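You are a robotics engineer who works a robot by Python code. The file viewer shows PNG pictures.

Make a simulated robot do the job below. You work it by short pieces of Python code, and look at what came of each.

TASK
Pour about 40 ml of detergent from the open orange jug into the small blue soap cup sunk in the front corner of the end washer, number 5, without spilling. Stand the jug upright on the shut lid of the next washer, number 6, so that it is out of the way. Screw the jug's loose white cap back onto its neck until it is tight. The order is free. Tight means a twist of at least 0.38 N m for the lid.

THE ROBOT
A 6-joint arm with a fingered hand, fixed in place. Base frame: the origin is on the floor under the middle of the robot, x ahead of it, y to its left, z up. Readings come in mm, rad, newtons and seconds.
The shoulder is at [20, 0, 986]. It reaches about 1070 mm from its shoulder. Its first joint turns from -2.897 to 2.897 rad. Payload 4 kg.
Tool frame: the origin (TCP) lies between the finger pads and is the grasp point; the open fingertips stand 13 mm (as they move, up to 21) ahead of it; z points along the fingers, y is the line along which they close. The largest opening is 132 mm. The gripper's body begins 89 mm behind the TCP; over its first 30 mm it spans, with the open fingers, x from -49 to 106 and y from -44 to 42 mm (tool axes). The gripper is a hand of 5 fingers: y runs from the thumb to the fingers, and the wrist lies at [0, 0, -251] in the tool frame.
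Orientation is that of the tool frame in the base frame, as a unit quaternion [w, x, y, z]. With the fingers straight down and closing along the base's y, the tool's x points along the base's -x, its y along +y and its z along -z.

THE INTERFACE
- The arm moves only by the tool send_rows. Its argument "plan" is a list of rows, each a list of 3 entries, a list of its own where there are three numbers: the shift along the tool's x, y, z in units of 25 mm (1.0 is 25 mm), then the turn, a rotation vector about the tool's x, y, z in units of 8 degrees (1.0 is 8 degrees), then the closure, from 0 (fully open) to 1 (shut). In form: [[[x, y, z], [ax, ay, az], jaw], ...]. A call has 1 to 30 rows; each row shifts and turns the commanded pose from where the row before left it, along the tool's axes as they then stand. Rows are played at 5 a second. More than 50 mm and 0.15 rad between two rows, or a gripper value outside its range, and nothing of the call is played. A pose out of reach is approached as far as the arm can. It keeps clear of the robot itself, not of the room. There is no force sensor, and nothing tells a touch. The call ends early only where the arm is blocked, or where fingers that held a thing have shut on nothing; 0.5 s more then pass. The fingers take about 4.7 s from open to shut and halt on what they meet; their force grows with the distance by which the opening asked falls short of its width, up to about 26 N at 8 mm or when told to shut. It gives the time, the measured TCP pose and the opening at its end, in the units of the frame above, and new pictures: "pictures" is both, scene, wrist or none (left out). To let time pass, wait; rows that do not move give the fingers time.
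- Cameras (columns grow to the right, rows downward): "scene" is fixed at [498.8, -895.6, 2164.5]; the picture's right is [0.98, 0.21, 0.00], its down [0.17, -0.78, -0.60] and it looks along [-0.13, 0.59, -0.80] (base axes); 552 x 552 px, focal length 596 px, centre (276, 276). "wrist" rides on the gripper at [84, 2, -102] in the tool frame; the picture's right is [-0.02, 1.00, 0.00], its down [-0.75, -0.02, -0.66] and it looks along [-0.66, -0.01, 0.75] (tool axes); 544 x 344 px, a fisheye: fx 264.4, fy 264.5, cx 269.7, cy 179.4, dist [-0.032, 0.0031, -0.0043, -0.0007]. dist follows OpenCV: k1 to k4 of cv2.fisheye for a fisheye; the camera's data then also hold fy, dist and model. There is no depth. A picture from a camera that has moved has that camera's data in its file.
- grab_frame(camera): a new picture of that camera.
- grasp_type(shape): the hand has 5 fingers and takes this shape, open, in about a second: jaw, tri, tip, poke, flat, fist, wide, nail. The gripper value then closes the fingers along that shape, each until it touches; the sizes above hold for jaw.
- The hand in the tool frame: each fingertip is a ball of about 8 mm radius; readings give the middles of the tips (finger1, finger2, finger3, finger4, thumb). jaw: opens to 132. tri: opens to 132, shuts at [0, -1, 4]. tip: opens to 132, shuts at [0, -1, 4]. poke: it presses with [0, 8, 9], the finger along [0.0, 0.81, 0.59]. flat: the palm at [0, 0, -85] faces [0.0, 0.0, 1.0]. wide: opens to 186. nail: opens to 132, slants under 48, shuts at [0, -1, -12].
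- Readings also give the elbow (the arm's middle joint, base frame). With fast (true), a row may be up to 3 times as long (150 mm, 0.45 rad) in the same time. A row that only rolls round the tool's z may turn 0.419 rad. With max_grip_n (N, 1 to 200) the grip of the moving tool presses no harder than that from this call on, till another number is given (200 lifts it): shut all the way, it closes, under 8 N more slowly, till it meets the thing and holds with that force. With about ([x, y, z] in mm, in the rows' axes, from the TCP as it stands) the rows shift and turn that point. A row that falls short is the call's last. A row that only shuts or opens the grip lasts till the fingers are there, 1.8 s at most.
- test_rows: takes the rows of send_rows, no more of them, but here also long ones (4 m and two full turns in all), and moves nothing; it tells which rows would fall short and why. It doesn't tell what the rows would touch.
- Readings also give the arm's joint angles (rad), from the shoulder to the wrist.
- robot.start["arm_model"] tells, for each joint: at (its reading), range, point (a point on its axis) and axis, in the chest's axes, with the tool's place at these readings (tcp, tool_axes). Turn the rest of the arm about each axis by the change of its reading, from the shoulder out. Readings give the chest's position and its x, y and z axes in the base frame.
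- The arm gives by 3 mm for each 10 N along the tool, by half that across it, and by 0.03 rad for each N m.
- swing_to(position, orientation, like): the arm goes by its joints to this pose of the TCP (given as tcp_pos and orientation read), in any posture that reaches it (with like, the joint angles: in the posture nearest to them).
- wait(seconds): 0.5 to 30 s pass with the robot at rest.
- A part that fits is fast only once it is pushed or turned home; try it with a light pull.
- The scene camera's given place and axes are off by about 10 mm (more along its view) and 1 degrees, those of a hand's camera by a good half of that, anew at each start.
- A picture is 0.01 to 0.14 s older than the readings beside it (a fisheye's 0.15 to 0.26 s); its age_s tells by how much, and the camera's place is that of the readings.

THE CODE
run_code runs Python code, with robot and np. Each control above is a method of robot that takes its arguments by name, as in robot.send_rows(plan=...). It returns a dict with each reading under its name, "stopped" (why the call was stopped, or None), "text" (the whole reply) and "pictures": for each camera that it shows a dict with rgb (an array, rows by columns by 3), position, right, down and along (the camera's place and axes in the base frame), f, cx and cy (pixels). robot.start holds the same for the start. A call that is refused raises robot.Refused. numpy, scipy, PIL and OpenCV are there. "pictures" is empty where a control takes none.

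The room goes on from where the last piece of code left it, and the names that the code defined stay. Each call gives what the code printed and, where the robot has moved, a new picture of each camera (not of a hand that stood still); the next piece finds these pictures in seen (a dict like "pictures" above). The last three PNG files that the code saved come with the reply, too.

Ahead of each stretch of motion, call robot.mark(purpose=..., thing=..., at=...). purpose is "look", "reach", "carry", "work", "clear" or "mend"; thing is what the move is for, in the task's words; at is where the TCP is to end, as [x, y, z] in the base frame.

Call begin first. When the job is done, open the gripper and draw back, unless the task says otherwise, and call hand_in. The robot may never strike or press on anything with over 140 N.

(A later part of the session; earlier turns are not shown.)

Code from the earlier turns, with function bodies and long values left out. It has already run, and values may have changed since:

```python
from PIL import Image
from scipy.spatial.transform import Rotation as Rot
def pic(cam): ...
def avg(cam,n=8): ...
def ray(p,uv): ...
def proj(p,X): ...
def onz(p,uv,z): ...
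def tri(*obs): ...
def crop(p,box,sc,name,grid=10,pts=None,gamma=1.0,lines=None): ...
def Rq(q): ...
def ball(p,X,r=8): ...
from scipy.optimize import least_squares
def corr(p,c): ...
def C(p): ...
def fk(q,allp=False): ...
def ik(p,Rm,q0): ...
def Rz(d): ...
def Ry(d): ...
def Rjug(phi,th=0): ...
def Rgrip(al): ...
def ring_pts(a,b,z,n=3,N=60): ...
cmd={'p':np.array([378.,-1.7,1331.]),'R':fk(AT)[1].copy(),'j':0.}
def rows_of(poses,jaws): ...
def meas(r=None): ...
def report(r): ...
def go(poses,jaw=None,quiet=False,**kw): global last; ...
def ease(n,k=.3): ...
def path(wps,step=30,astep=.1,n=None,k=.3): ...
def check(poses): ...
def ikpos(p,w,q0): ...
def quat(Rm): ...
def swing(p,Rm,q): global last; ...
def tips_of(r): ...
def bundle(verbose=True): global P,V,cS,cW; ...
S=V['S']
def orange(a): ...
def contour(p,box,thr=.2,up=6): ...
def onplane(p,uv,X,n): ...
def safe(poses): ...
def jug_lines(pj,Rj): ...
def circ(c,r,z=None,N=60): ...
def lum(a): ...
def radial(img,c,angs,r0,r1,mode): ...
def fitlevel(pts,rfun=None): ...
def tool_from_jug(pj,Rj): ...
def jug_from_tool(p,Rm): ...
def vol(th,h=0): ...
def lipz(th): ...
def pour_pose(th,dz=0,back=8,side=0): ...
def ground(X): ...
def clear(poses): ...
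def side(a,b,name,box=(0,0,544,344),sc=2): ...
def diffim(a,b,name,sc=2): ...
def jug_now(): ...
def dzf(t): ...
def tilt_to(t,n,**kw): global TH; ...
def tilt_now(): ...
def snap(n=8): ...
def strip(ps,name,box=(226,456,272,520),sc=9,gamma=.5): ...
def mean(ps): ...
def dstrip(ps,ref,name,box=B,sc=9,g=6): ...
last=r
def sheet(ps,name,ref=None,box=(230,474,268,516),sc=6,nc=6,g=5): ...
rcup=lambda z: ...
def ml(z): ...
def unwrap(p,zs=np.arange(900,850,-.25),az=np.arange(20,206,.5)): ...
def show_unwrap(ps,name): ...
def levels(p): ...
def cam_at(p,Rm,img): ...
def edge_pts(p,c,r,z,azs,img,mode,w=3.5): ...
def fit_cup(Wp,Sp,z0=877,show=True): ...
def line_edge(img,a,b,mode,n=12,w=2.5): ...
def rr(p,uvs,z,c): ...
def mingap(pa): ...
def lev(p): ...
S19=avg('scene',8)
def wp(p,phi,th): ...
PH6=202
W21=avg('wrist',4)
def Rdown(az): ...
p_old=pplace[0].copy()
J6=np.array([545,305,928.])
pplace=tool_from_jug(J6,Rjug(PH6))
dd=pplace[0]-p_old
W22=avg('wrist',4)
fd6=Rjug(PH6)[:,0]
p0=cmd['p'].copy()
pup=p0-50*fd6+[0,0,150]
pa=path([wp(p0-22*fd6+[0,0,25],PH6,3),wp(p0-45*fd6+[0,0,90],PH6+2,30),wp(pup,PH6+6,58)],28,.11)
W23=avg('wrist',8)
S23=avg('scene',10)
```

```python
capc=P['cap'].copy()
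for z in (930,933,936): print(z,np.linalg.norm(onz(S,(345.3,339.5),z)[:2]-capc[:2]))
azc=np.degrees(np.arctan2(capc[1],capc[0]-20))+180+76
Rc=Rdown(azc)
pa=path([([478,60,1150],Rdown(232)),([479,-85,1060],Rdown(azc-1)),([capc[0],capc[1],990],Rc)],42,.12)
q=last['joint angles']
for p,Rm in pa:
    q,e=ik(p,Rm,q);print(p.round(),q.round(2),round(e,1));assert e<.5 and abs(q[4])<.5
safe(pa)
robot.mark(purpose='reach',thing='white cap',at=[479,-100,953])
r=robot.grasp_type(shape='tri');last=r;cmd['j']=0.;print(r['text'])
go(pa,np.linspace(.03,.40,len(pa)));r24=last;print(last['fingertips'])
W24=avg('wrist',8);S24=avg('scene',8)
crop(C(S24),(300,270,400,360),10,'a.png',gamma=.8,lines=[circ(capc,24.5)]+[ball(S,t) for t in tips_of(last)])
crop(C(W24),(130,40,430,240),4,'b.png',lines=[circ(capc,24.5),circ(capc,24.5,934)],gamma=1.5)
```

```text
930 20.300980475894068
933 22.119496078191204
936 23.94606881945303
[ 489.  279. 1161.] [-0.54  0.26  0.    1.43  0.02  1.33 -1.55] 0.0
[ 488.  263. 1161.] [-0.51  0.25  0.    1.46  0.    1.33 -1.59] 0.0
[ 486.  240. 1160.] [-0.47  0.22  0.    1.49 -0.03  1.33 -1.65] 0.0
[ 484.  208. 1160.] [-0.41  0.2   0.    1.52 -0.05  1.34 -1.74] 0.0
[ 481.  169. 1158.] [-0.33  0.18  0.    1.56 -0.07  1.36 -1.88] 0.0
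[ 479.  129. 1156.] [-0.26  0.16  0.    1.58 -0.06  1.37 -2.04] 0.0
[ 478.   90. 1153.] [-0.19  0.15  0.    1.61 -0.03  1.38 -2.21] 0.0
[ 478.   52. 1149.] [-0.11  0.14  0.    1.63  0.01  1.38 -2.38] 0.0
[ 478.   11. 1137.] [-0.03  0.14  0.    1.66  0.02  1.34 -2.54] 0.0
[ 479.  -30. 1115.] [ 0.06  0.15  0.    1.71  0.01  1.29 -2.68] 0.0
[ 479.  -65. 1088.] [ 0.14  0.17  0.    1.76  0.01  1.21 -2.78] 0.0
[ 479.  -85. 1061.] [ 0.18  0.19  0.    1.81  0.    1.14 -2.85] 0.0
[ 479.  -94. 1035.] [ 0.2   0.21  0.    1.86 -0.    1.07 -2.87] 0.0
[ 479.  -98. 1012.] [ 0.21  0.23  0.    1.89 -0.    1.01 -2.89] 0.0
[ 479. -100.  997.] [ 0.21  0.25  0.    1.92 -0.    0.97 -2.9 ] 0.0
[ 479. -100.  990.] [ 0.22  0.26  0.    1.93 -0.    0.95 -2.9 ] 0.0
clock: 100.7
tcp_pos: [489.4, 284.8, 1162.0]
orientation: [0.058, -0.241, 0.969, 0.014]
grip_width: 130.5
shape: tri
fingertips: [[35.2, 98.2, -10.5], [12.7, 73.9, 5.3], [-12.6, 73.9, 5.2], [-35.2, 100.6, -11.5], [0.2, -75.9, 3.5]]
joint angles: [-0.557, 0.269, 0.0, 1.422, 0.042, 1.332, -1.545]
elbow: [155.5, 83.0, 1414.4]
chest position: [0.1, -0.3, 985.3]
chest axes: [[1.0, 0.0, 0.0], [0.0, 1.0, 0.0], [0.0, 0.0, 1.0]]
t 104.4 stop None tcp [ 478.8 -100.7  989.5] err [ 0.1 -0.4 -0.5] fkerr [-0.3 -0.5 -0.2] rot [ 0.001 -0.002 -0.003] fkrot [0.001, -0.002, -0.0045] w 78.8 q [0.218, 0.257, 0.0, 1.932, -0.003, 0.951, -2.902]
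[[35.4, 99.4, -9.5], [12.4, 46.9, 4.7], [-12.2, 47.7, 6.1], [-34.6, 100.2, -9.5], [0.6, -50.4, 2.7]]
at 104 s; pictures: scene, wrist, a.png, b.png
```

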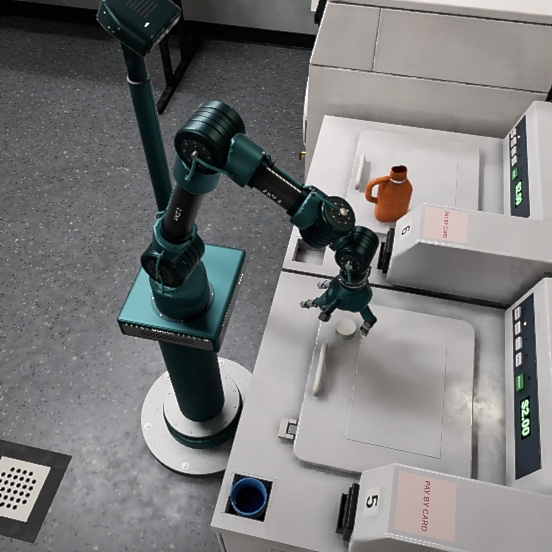

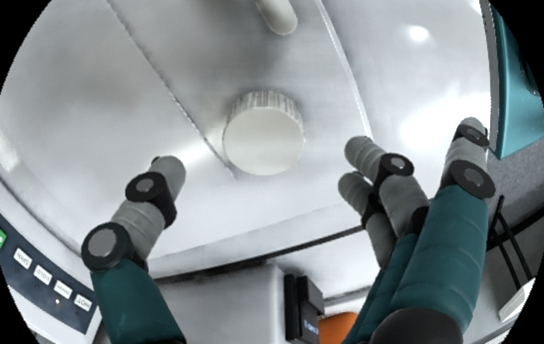

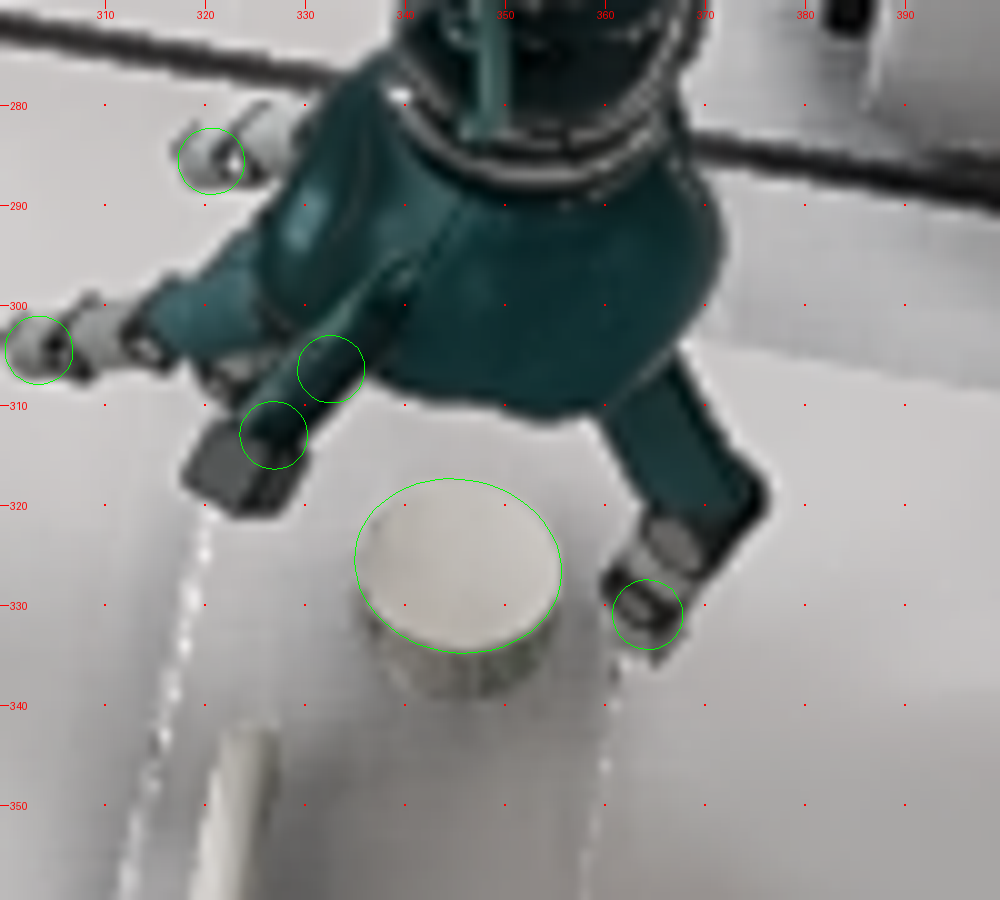

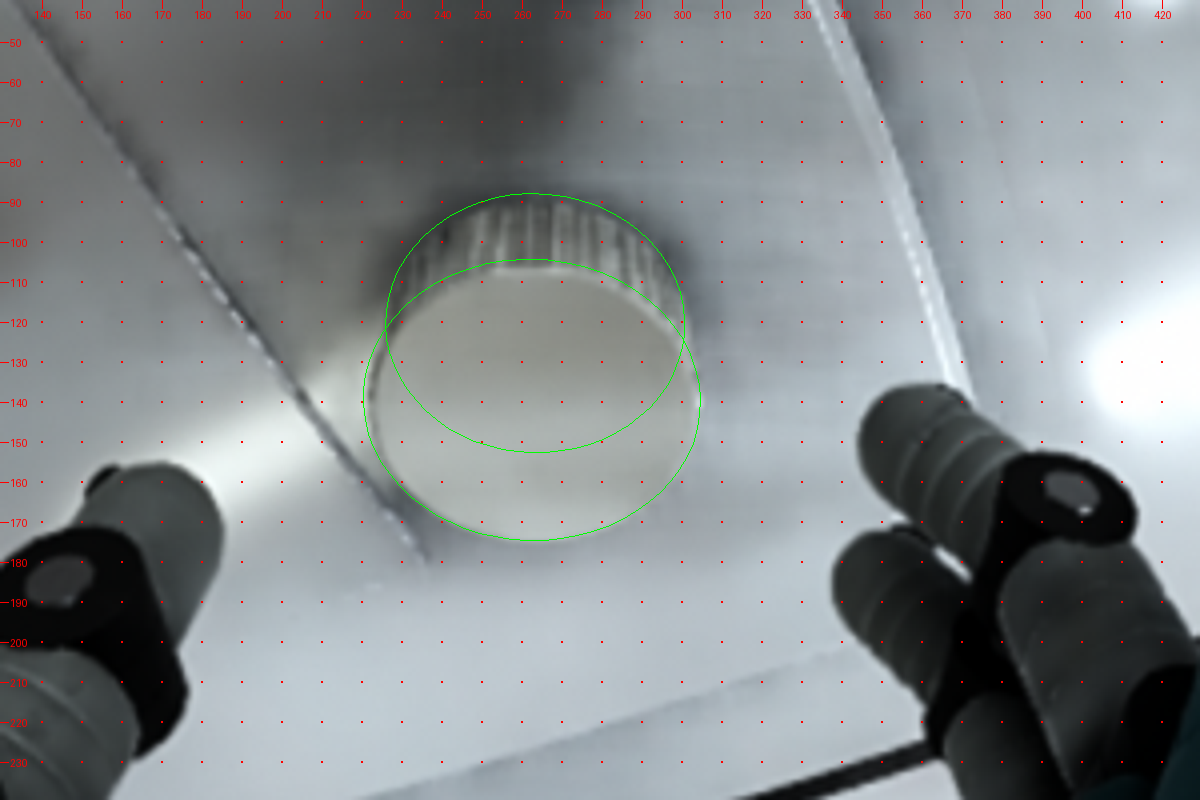

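```python
cx=onz(C(W24),(263,141),957.8);print(cx)
pc=np.r_[(cx[:2]+capc[:2])/2,953.8]-1.0*Rc[:,1]
pa=path([(pc,Rc)],n=5)
go(pa+[pa[-1]]*3,[.42,.45,.48,.51,.53,1,1,1]);r25=last;print(last['fingertips'])
W25=avg('wrist',8);S25=avg('scene',6)
crop(C(W25),(150,110,390,290),5,'b.png',lines=[circ(capc,24),circ(capc,24,935.5)],gamma=1.)
```

```text
[ 477.892 -101.002  957.8  ]
t 108.1 stop None tcp [ 479.1 -101.6  954.2] err [-0.1 -0.5  0.4] fkerr [ 0.6 -1.2  1.4] rot [ 0.003 -0.001 -0.003] fkrot [0.0021, -0.0018, -0.0035] w 40.2 q [0.22, 0.3, 0.0, 1.979, -0.002, 0.86, -2.904]
[[34.5, 82.8, 0.8], [12.2, 24.8, 4.7], [-11.8, 26.9, 4.4], [-33.8, 87.4, -0.5], [-0.1, -29.5, 2.6]]
at 108 s; pictures: scene, wrist, b.png
```

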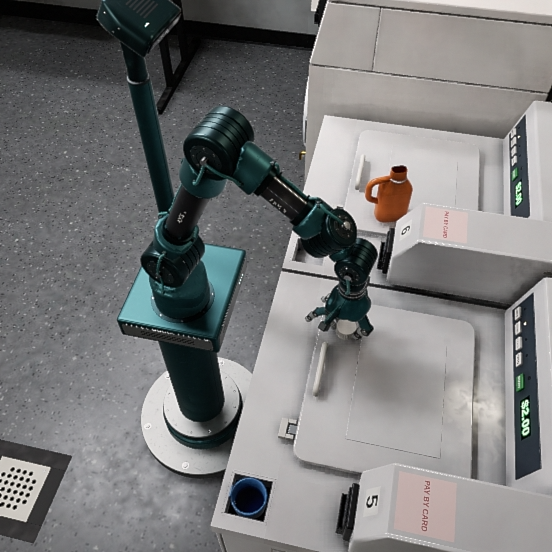

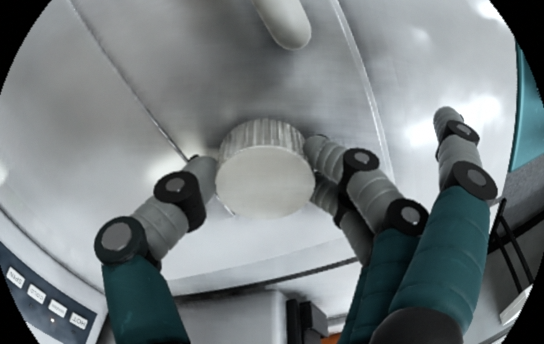

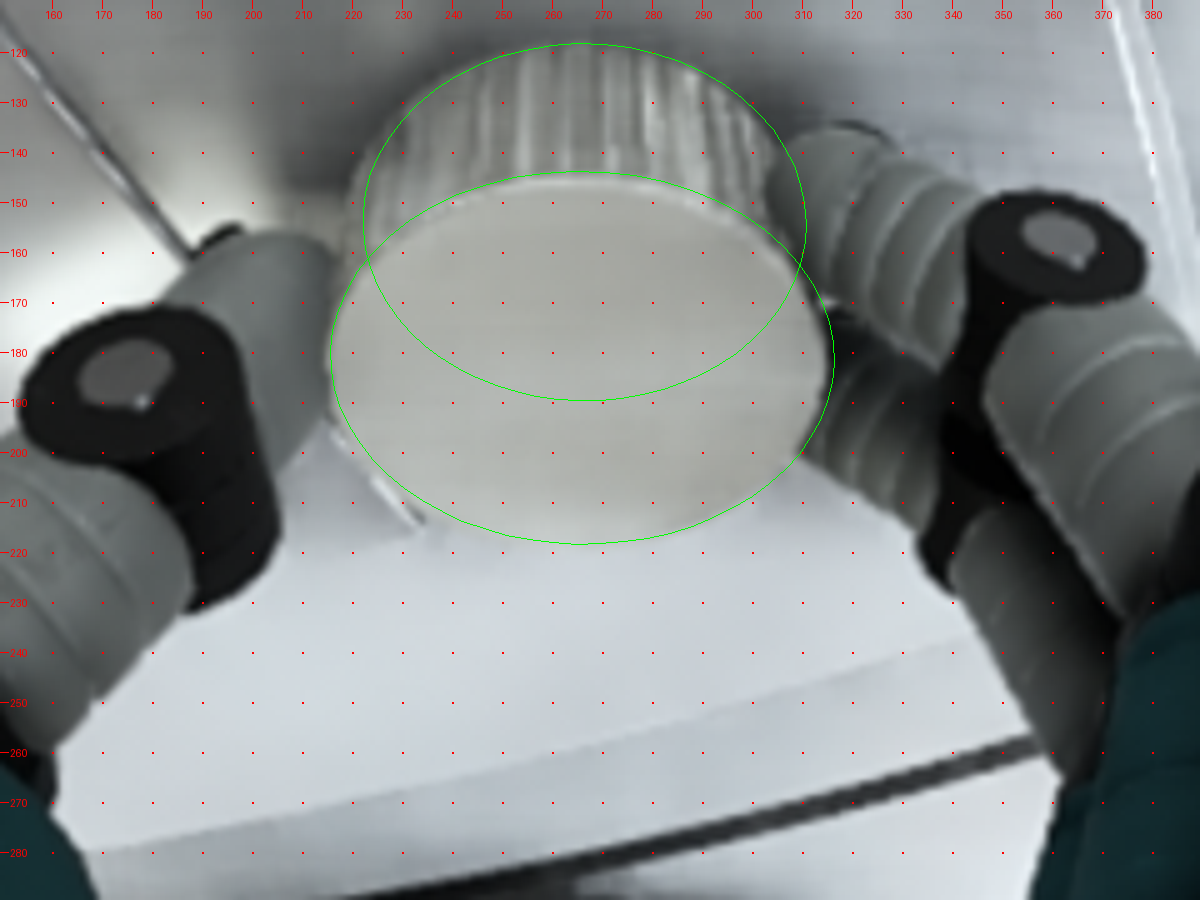

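```python
def enh(p,lo=90,hi=215):
    q=dict(p);q['rgb']=np.clip((p['rgb']-lo)*255/(hi-lo),0,255);return q
crop(enh(W25),(205,110,325,228),10,'a.png')
crop(enh(W24,110,235),(210,80,315,182),10,'b.png')
side(S24,S25,'c.png',box=(325,305,375,350),sc=13)
```

```text
at 108 s; pictures: a.png, b.png, c.png
```

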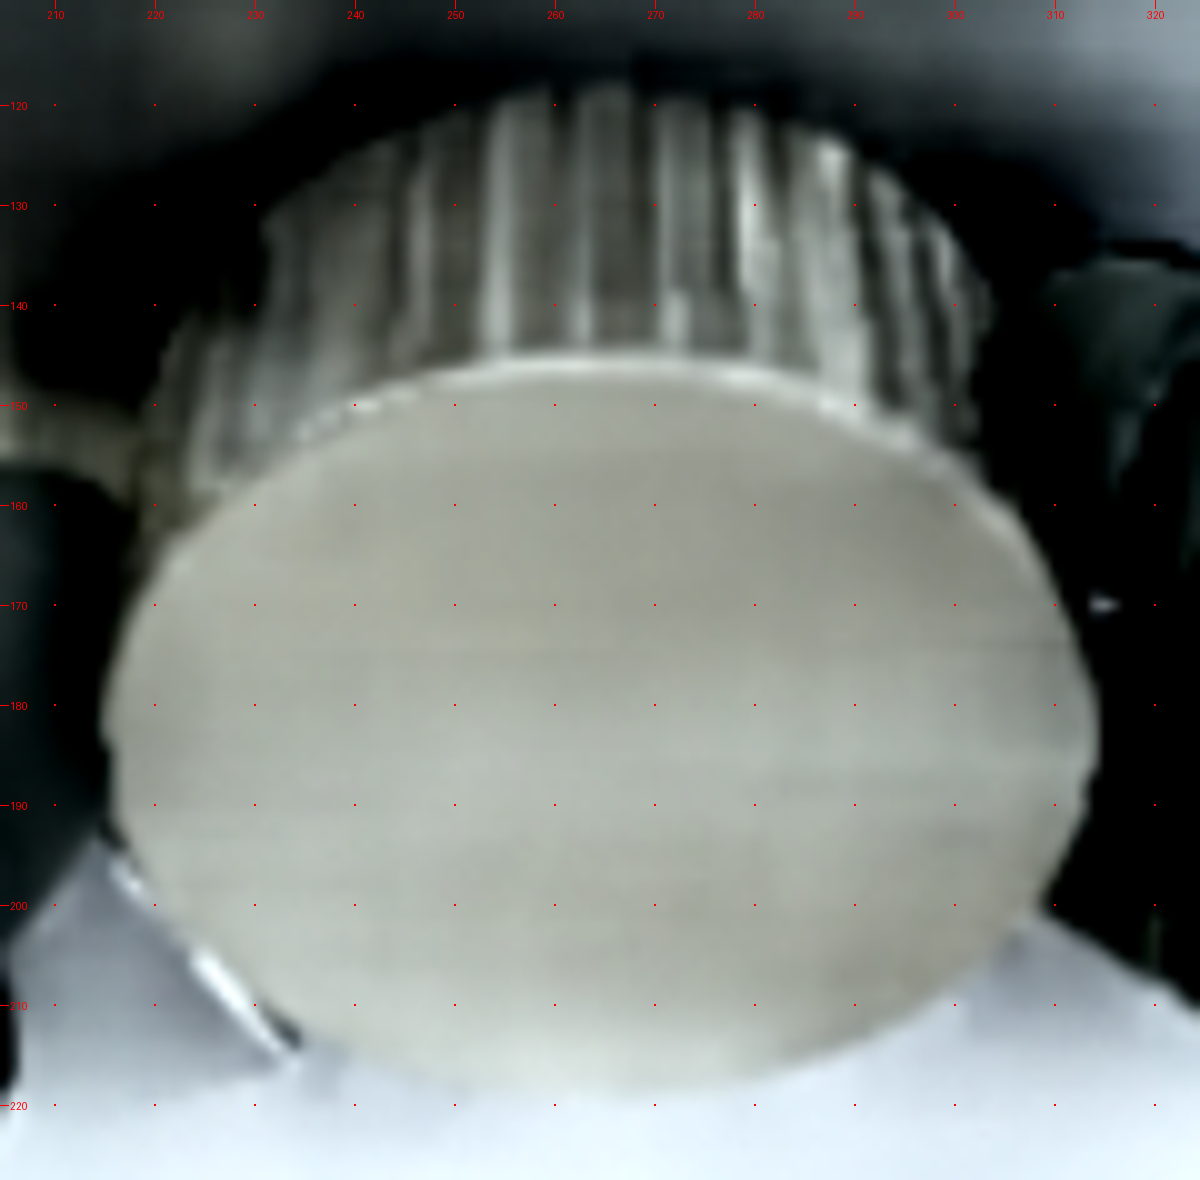

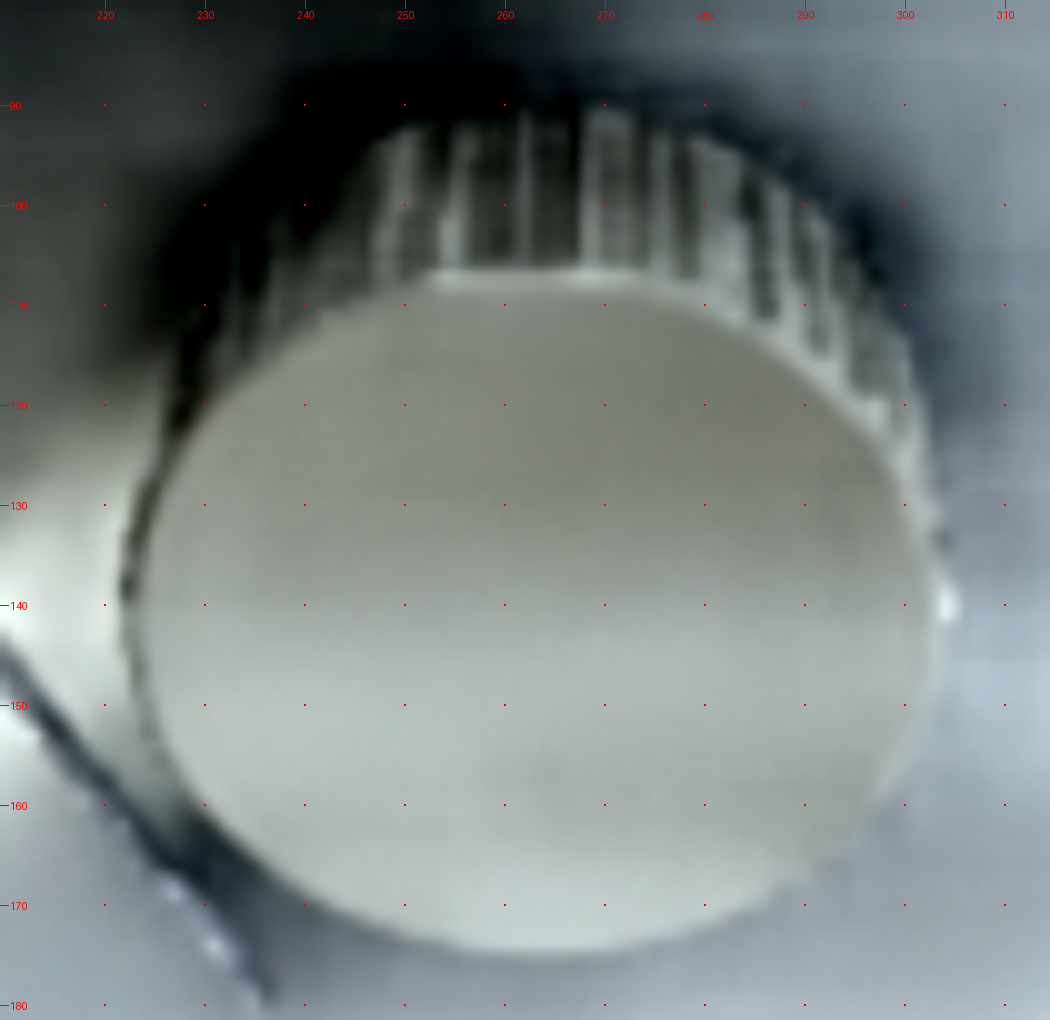

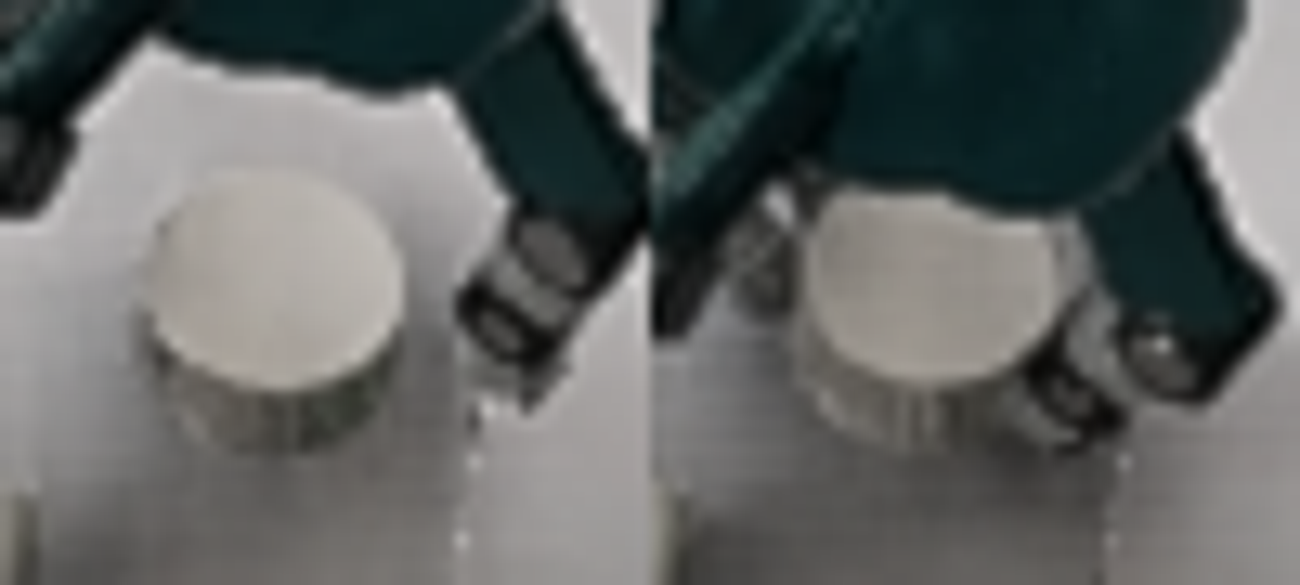

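```python
SJ=C(mean([S24,S25]));Wc=C(W23)
ringw=[(248,131),(243,133),(238,136),(234,139.5),(231,145),(269,132.3),(274,135),(279,139),(282,143.5),(283.2,149),(281.5,157),(278,162.5)]
for z in (1077,1079.6,1082):
    X=np.array([onz(Wc,uv,z) for uv in ringw]);o=least_squares(lambda x:np.hypot(X[:,0]-x[0],X[:,1]-x[1])-x[2],[545,305,23]);print(z,o.x,o.fun.std())
for z in (1103,1105.5,1108):
    X=np.array([onz(Wc,uv,z) for uv in [(257,154.3),(254.5,189.5),(238.3,171),(273,173)]]);print(z,(X-J6)@Rjug(PH6)[:,:2])
print(tri((Wc,(255.7,172.7)),(SJ,(399.2,168.8))))
N=np.array([543.5,305.2,1105.5])
crop(SJ,(375,155,420,195),24,'a.png',gamma=.7,grid=5,lines=jug_lines(np.r_[N[:2],928],Rjug(PH6))[3:5])
pt,Rt=meas(r25);print('cap top in tool',Rt.T@(onz(C(W25),(264.7,184),957.8)-pt))
topw=[(215,181),(218,170),(229,157),(245,147.5),(265,144.5),(285,147.5),(303,157.5),(311.5,171),(314.5,183),(308,201),(295,212),(280,217.5),(245,216.5),(222,201)]
X=np.array([Rt.T@(onz(C(W25),uv,957.8)-pt) for uv in topw]);o=least_squares(lambda x:np.hypot(X[:,0]-x[0],X[:,1]-x[1])-x[2],[0,0,23]);print(o.x,o.fun.std(),X[:,2].mean())
```

```text
1077 [544.27  305.654  23.009] 0.18057346122723
1079.6 [542.096 304.727  22.657] 0.17781065711789829
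1082 [540.089 303.871  22.332] 0.17526037640161016
1103 [[-20.784   0.647]
 [ 20.461   0.737]
 [ -1.477 -13.214]
 [ -1.551  14.493]]
1105.5 [[-23.114   0.6  ]
 [ 17.415   0.688]
 [ -4.142 -13.021]
 [ -4.215  14.205]]
1108 [[-25.443   0.552]
 [ 14.369   0.639]
 [ -6.807 -12.828]
 [ -6.879  13.917]]
(array([ 544.188,  305.929, 1104.452]), [1.3, 1.3])
cap top in tool [ 0.208  0.362 -3.601]
[-1.657  0.339 23.995] 0.2894554645337906 -3.6052880377853804
at 108 s; pictures: a.png
```

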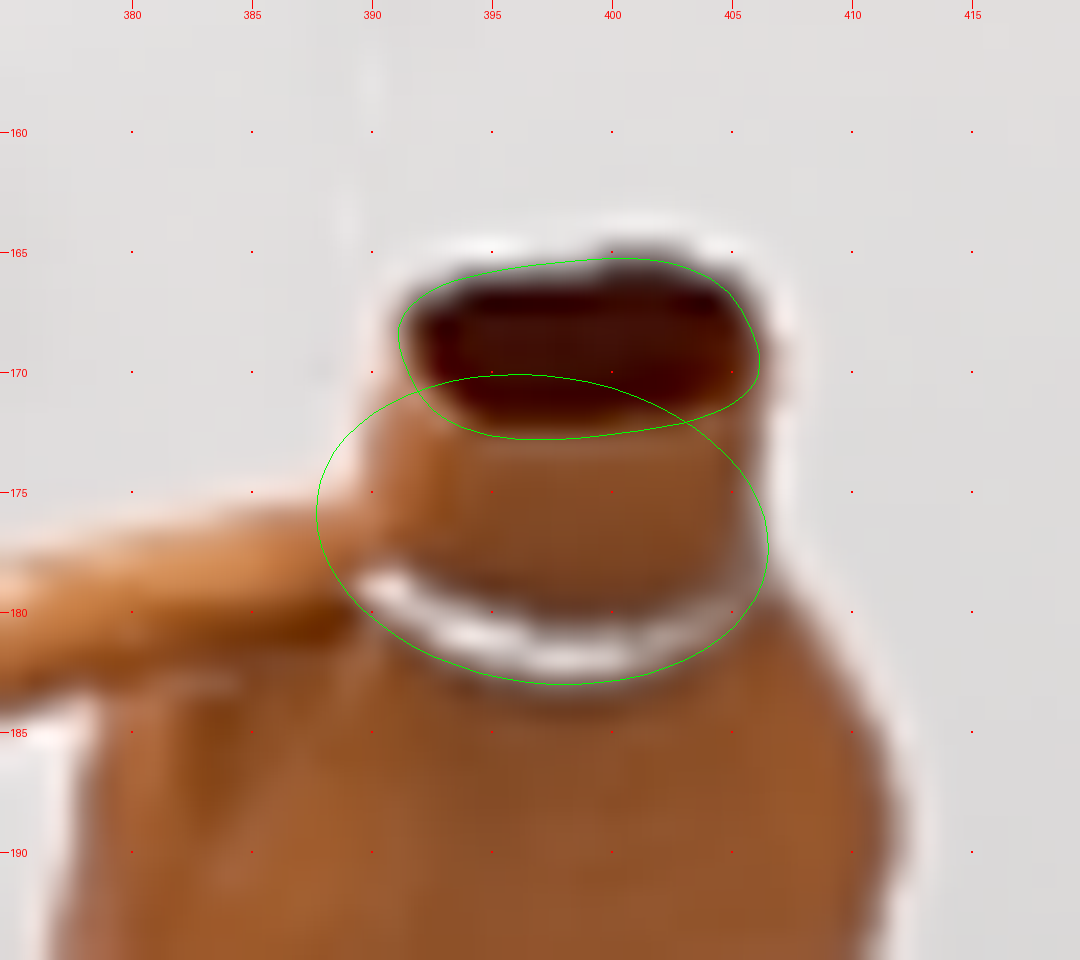

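```python
N=np.array([543.3,305.3]);CO=np.array([-1.4,.35,0])
AZ0=np.degrees(np.arctan2(N[1],N[0]-20))+180+77
def cap_pose(turn,z,n=None):
    Rm=Rdown(AZ0-turn);return np.r_[N if n is None else n,z]-Rm@CO,Rm
pa=path([(pc+[0,2,35],Rc),([485,80,1105],Rdown(265)),([525,255,1143],Rdown(AZ0-3.5)),cap_pose(0,1135)],42,.12)
q=last['joint angles']
for p,Rm in pa:
    q,e=ik(p,Rm,q);print(p.round(),q.round(2),round(e,1));assert e<.5 and abs(q[4])<.3
robot.mark(purpose='carry',thing='white cap to the neck of the orange jug',at=cap_pose(0,1107)[0].round().tolist())
go(safe(pa));r26=last;print(last['fingertips'])
W26=avg('wrist',8);S26=avg('scene',8)
def cap_lines(r=None):
    p,Rm=meas(r);c=p+Rm@CO;return [circ(c,24,c[2]+3.6),circ(c,24,c[2]-18.6)]
crop(C(S26),(365,135,430,195),16,'a.png',gamma=.7,grid=5,lines=jug_lines(np.r_[N,928],Rjug(PH6))[3:5]+cap_lines())
crop(C(W26),(195,60,335,230),7,'b.png',lines=jug_lines(np.r_[N,928],Rjug(PH6))[3:5]+cap_lines())
```

```text
[ 479. -101.  960.] [ 0.22  0.29  0.    1.97 -0.    0.87 -2.9 ] 0.0
[ 479. -100.  974.] [ 0.22  0.28  0.    1.95 -0.    0.91 -2.9 ] 0.0
[479. -99. 992.] [ 0.21  0.26  0.    1.93 -0.    0.96 -2.89] 0.0
[ 479.  -90. 1013.] [ 0.19  0.23  0.    1.9  -0.    1.01 -2.89] 0.0
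[ 480.  -67. 1036.] [ 0.14  0.2   0.    1.87 -0.    1.07 -2.89] 0.0
[ 481.  -30. 1060.] [ 0.06  0.18  0.    1.83 -0.    1.13 -2.88] 0.0
[ 482.   13. 1080.] [-0.03  0.17  0.    1.79 -0.    1.19 -2.87] 0.0
[ 484.   55. 1097.] [-0.12  0.17  0.    1.74 -0.    1.24 -2.88] 0.0
[ 486.   93. 1109.] [-0.2   0.18  0.    1.68 -0.    1.28 -2.89] 0.0
[ 492.  130. 1121.] [-0.27  0.21  0.    1.62 -0.    1.32 -2.9 ] 0.0
[ 500.  169. 1131.] [-0.34  0.25  0.    1.53 -0.    1.36 -2.91] 0.0
[ 511.  208. 1139.] [-0.4   0.3   0.    1.43 -0.    1.41 -2.91] 0.0
[ 521.  242. 1143.] [-0.45  0.36  0.    1.34 -0.    1.45 -2.91] 0.0
[ 529.  268. 1142.] [-0.48  0.4   0.    1.26 -0.    1.47 -2.91] 0.0
[ 537.  287. 1139.] [-0.51  0.44  0.    1.21 -0.    1.49 -2.91] 0.0
[ 542.  299. 1136.] [-0.52  0.47  0.    1.17 -0.    1.5  -2.92] 0.0
[ 544.  304. 1135.] [-0.53  0.48  0.    1.15 -0.    1.5  -2.92] 0.0
t 110.8 stop stopped in row 11: the held thing left the tool; the commanded pose is now the measured one tcp [ 496.8  150.8 1126.4] err [ -47.2 -153.3   -8.6] fkerr [ -47.5 -153.8   -7.8] rot [-0.002  0.004  0.232] fkrot [-0.0009, 0.0053, 0.2353] w 14.1 q [-0.312, 0.23, 0.0, 1.567, 0.023, 1.346, -2.918]
clock: 110.8
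tcp_pos: [496.8, 150.8, 1126.4]
orientation: [0.002, 0.731, -0.682, 0.001]
grip_width: 14.1
shape: tri
fingertips: [[34.6, 100.2, -8.9], [12.8, 11.9, 5.6], [-12.4, 12.6, 5.1], [-34.4, 97.4, -7.6], [0.2, -14.5, 0.8]]
joint angles: [-0.312, 0.23, 0.0, 1.567, 0.023, 1.346, -2.918]
elbow: [153.7, 45.2, 1419.9]
joints allow a turn about the tool's z of: [5.934, 0.0]
chest position: [0.1, -0.3, 985.3]
chest axes: [[1.0, 0.0, 0.0], [0.0, 1.0, 0.0], [0.0, 0.0, 1.0]]
stopped in row 11: the held thing left the tool; the commanded pose is now the measured one
[[34.6, 100.2, -8.9], [12.8, 11.9, 5.6], [-12.4, 12.6, 5.1], [-34.4, 97.4, -7.6], [0.2, -14.5, 0.8]]
at 112 s; pictures: scene, wrist, a.png, b.png
```

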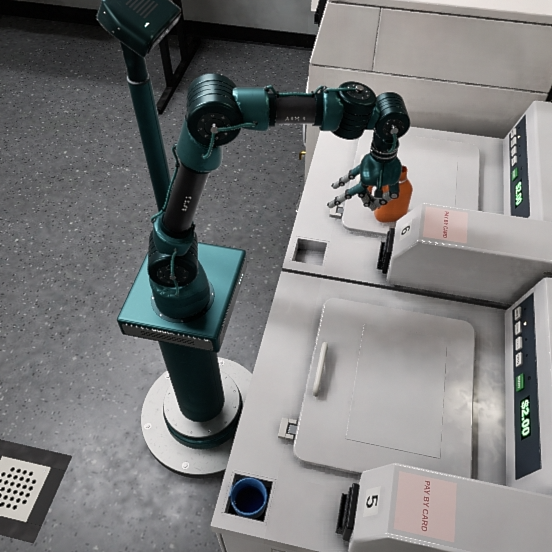

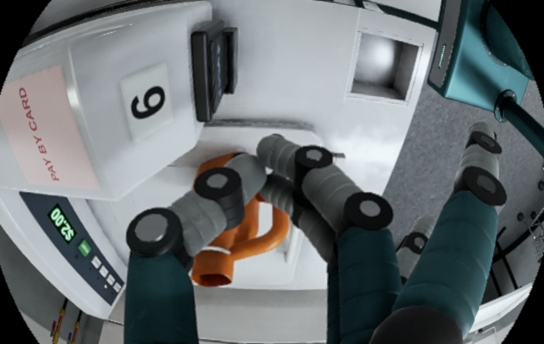

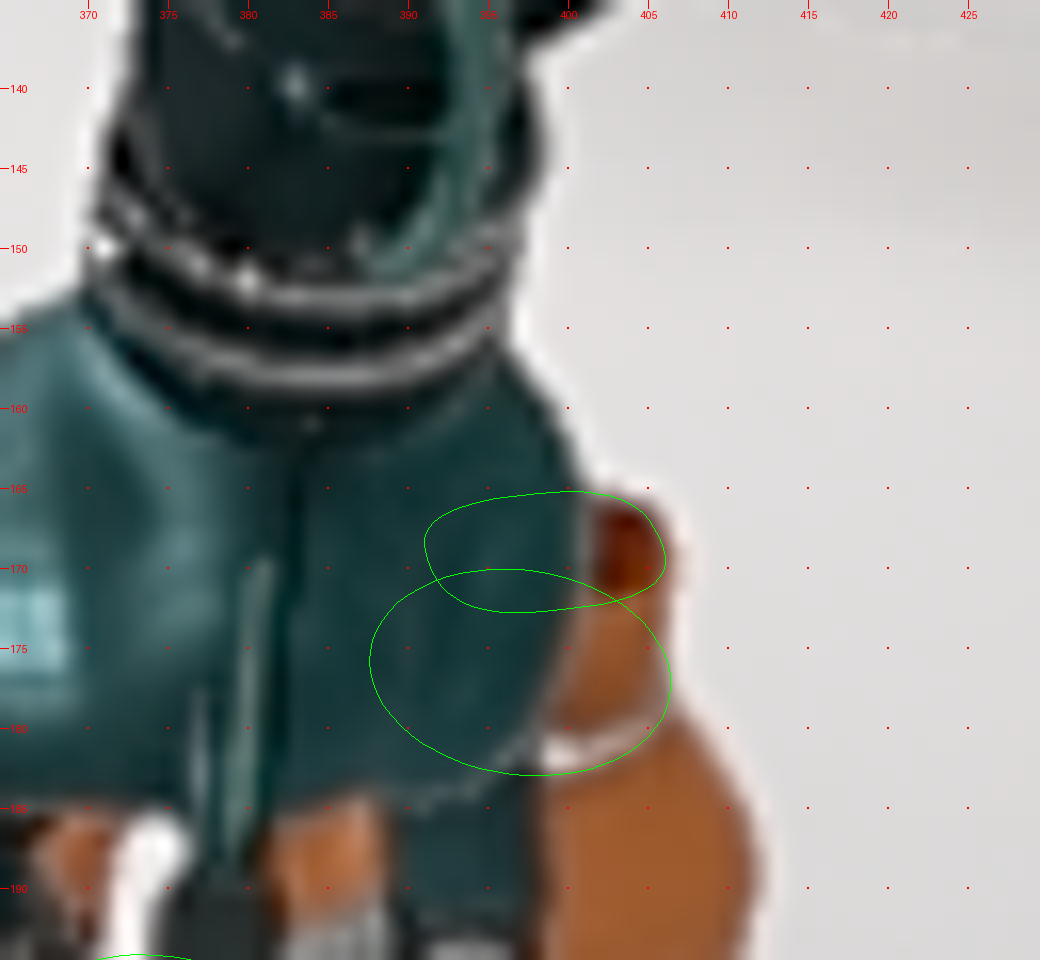

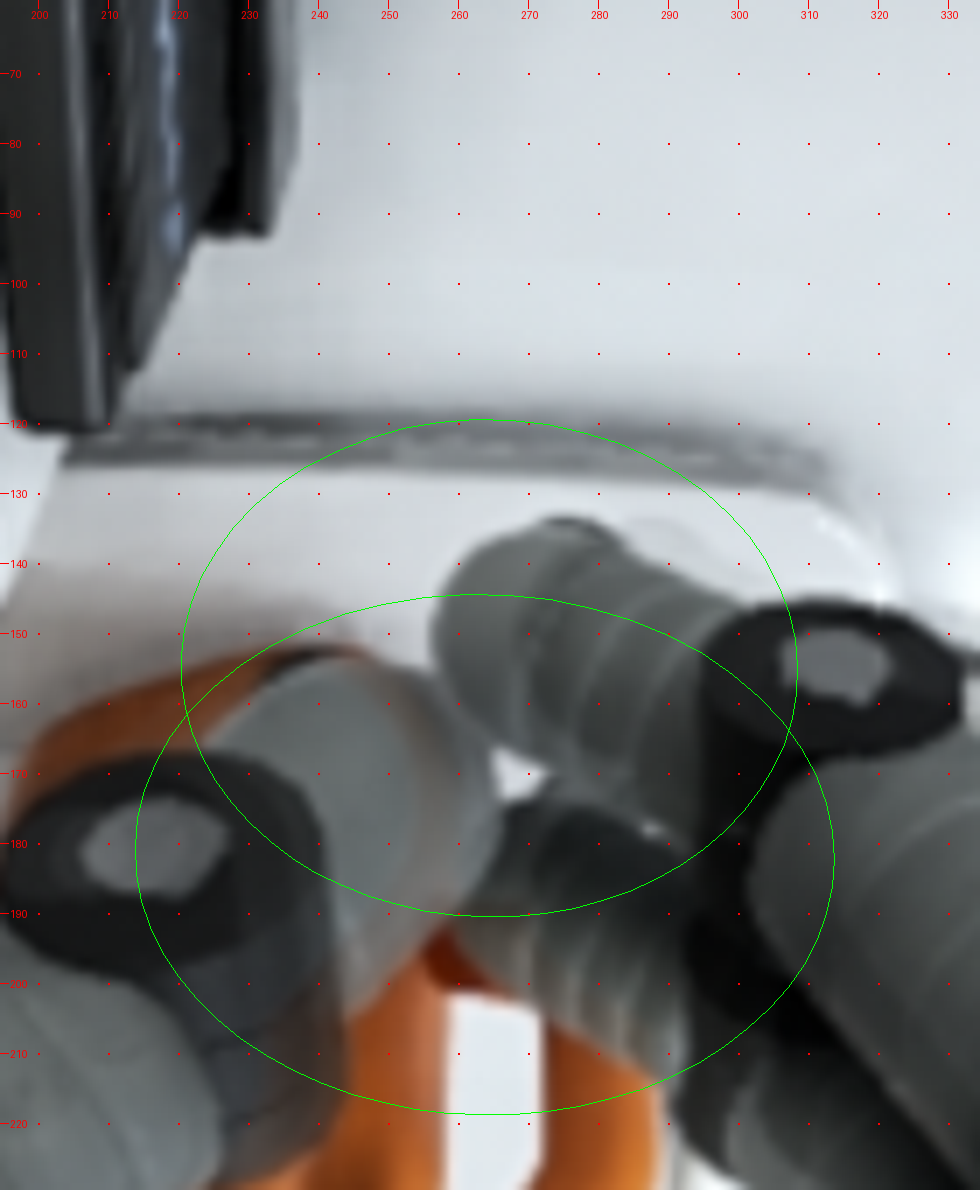

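```python
pf,Rf=fk(np.array(last['joint angles']));pm_,Rm_=meas()
cmd.update(p=(pf-[0,0,.6]+pm_)/2,R=Rot.from_matrix([Rf,Rm_]).mean().as_matrix())
S27=avg('scene',10);W27=avg('wrist',10)
diffim(S24,S27,'a.png')
crop(S27,(0,0,552,552),2,'b.png',grid=0,gamma=.8)
crop(W27,(0,0,544,344),2,'c.png',grid=0)
```

```text
at 112 s; pictures: a.png, b.png, c.png
```

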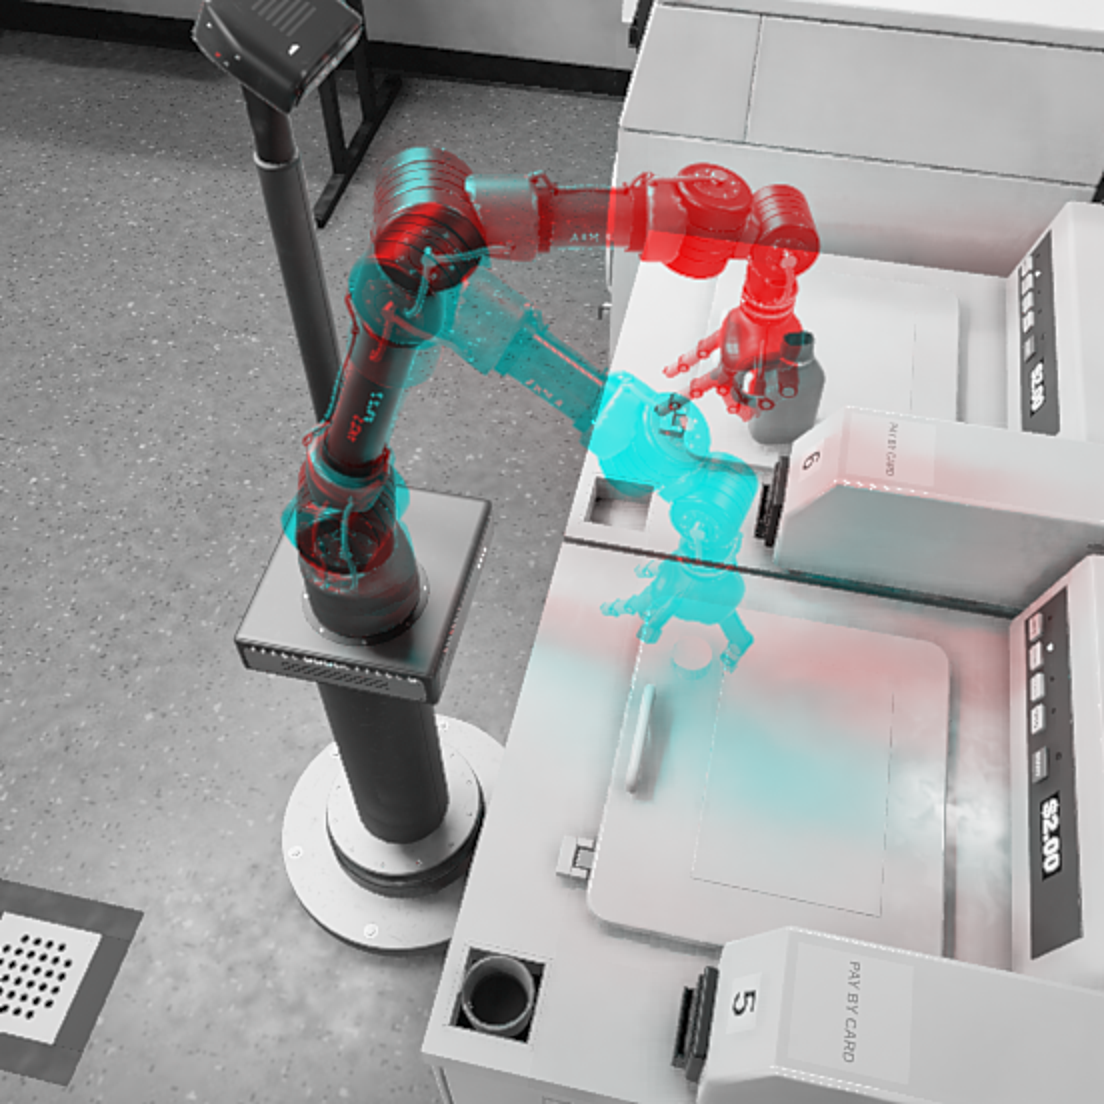

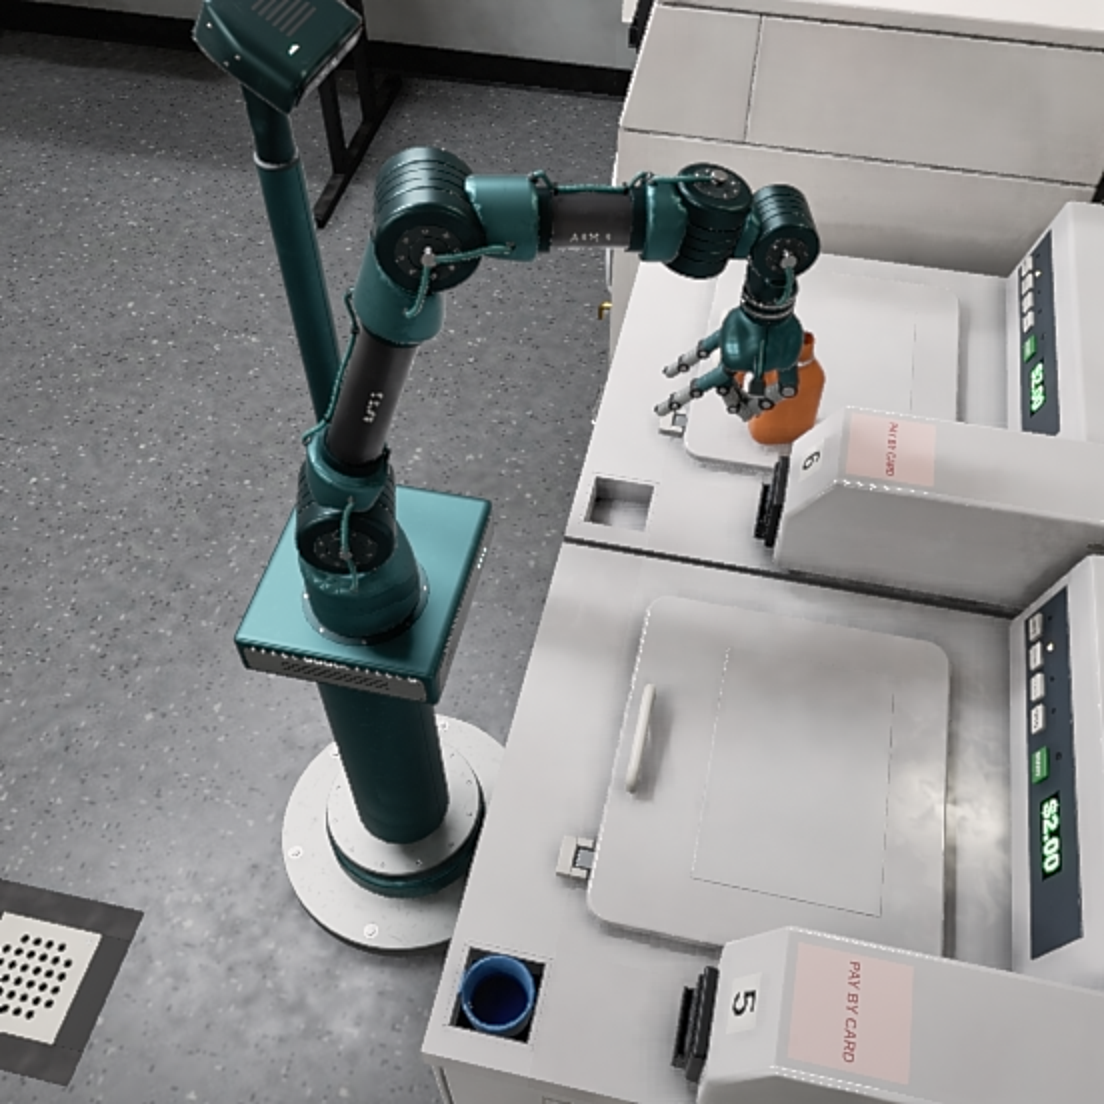

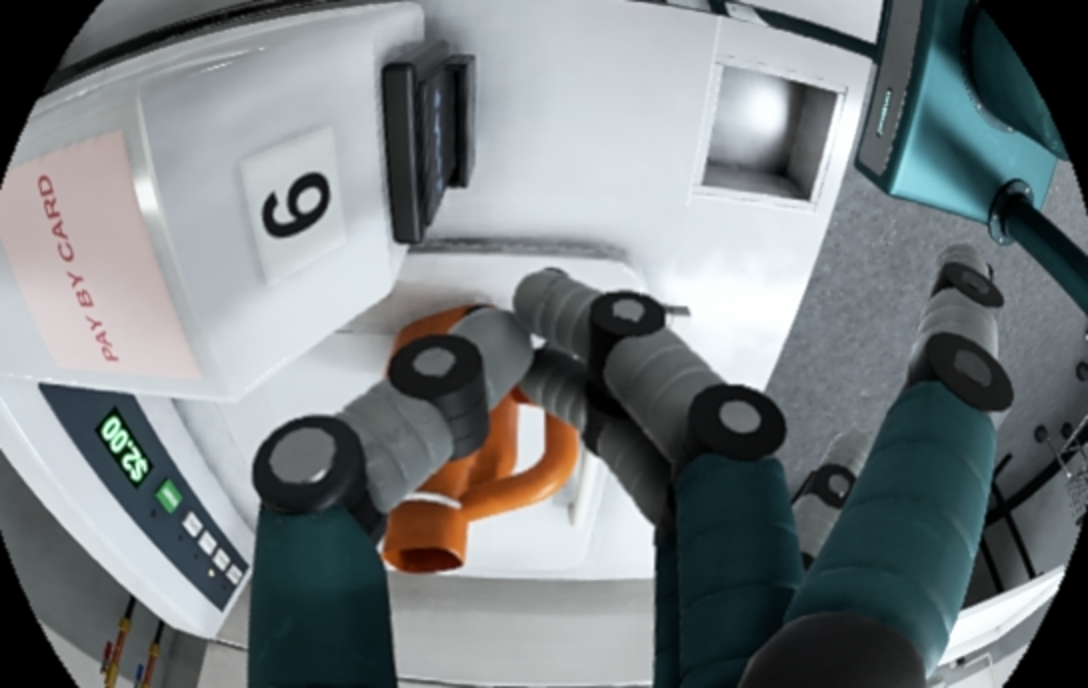

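```python
def dimg(a,b,name,g=6,sc=2):
    im=np.clip(128+g*(np.asarray(a['rgb'],float)-b['rgb']),0,255).astype(np.uint8);Image.fromarray(im).resize((im.shape[1]*sc,im.shape[0]*sc),Image.BICUBIC).save(name)
dimg(S26,S27,'a.png');dimg(S27,S19,'b.png',3);dimg(W26,W27,'c.png')
```

```text
at 112 s; pictures: a.png, b.png, c.png
```

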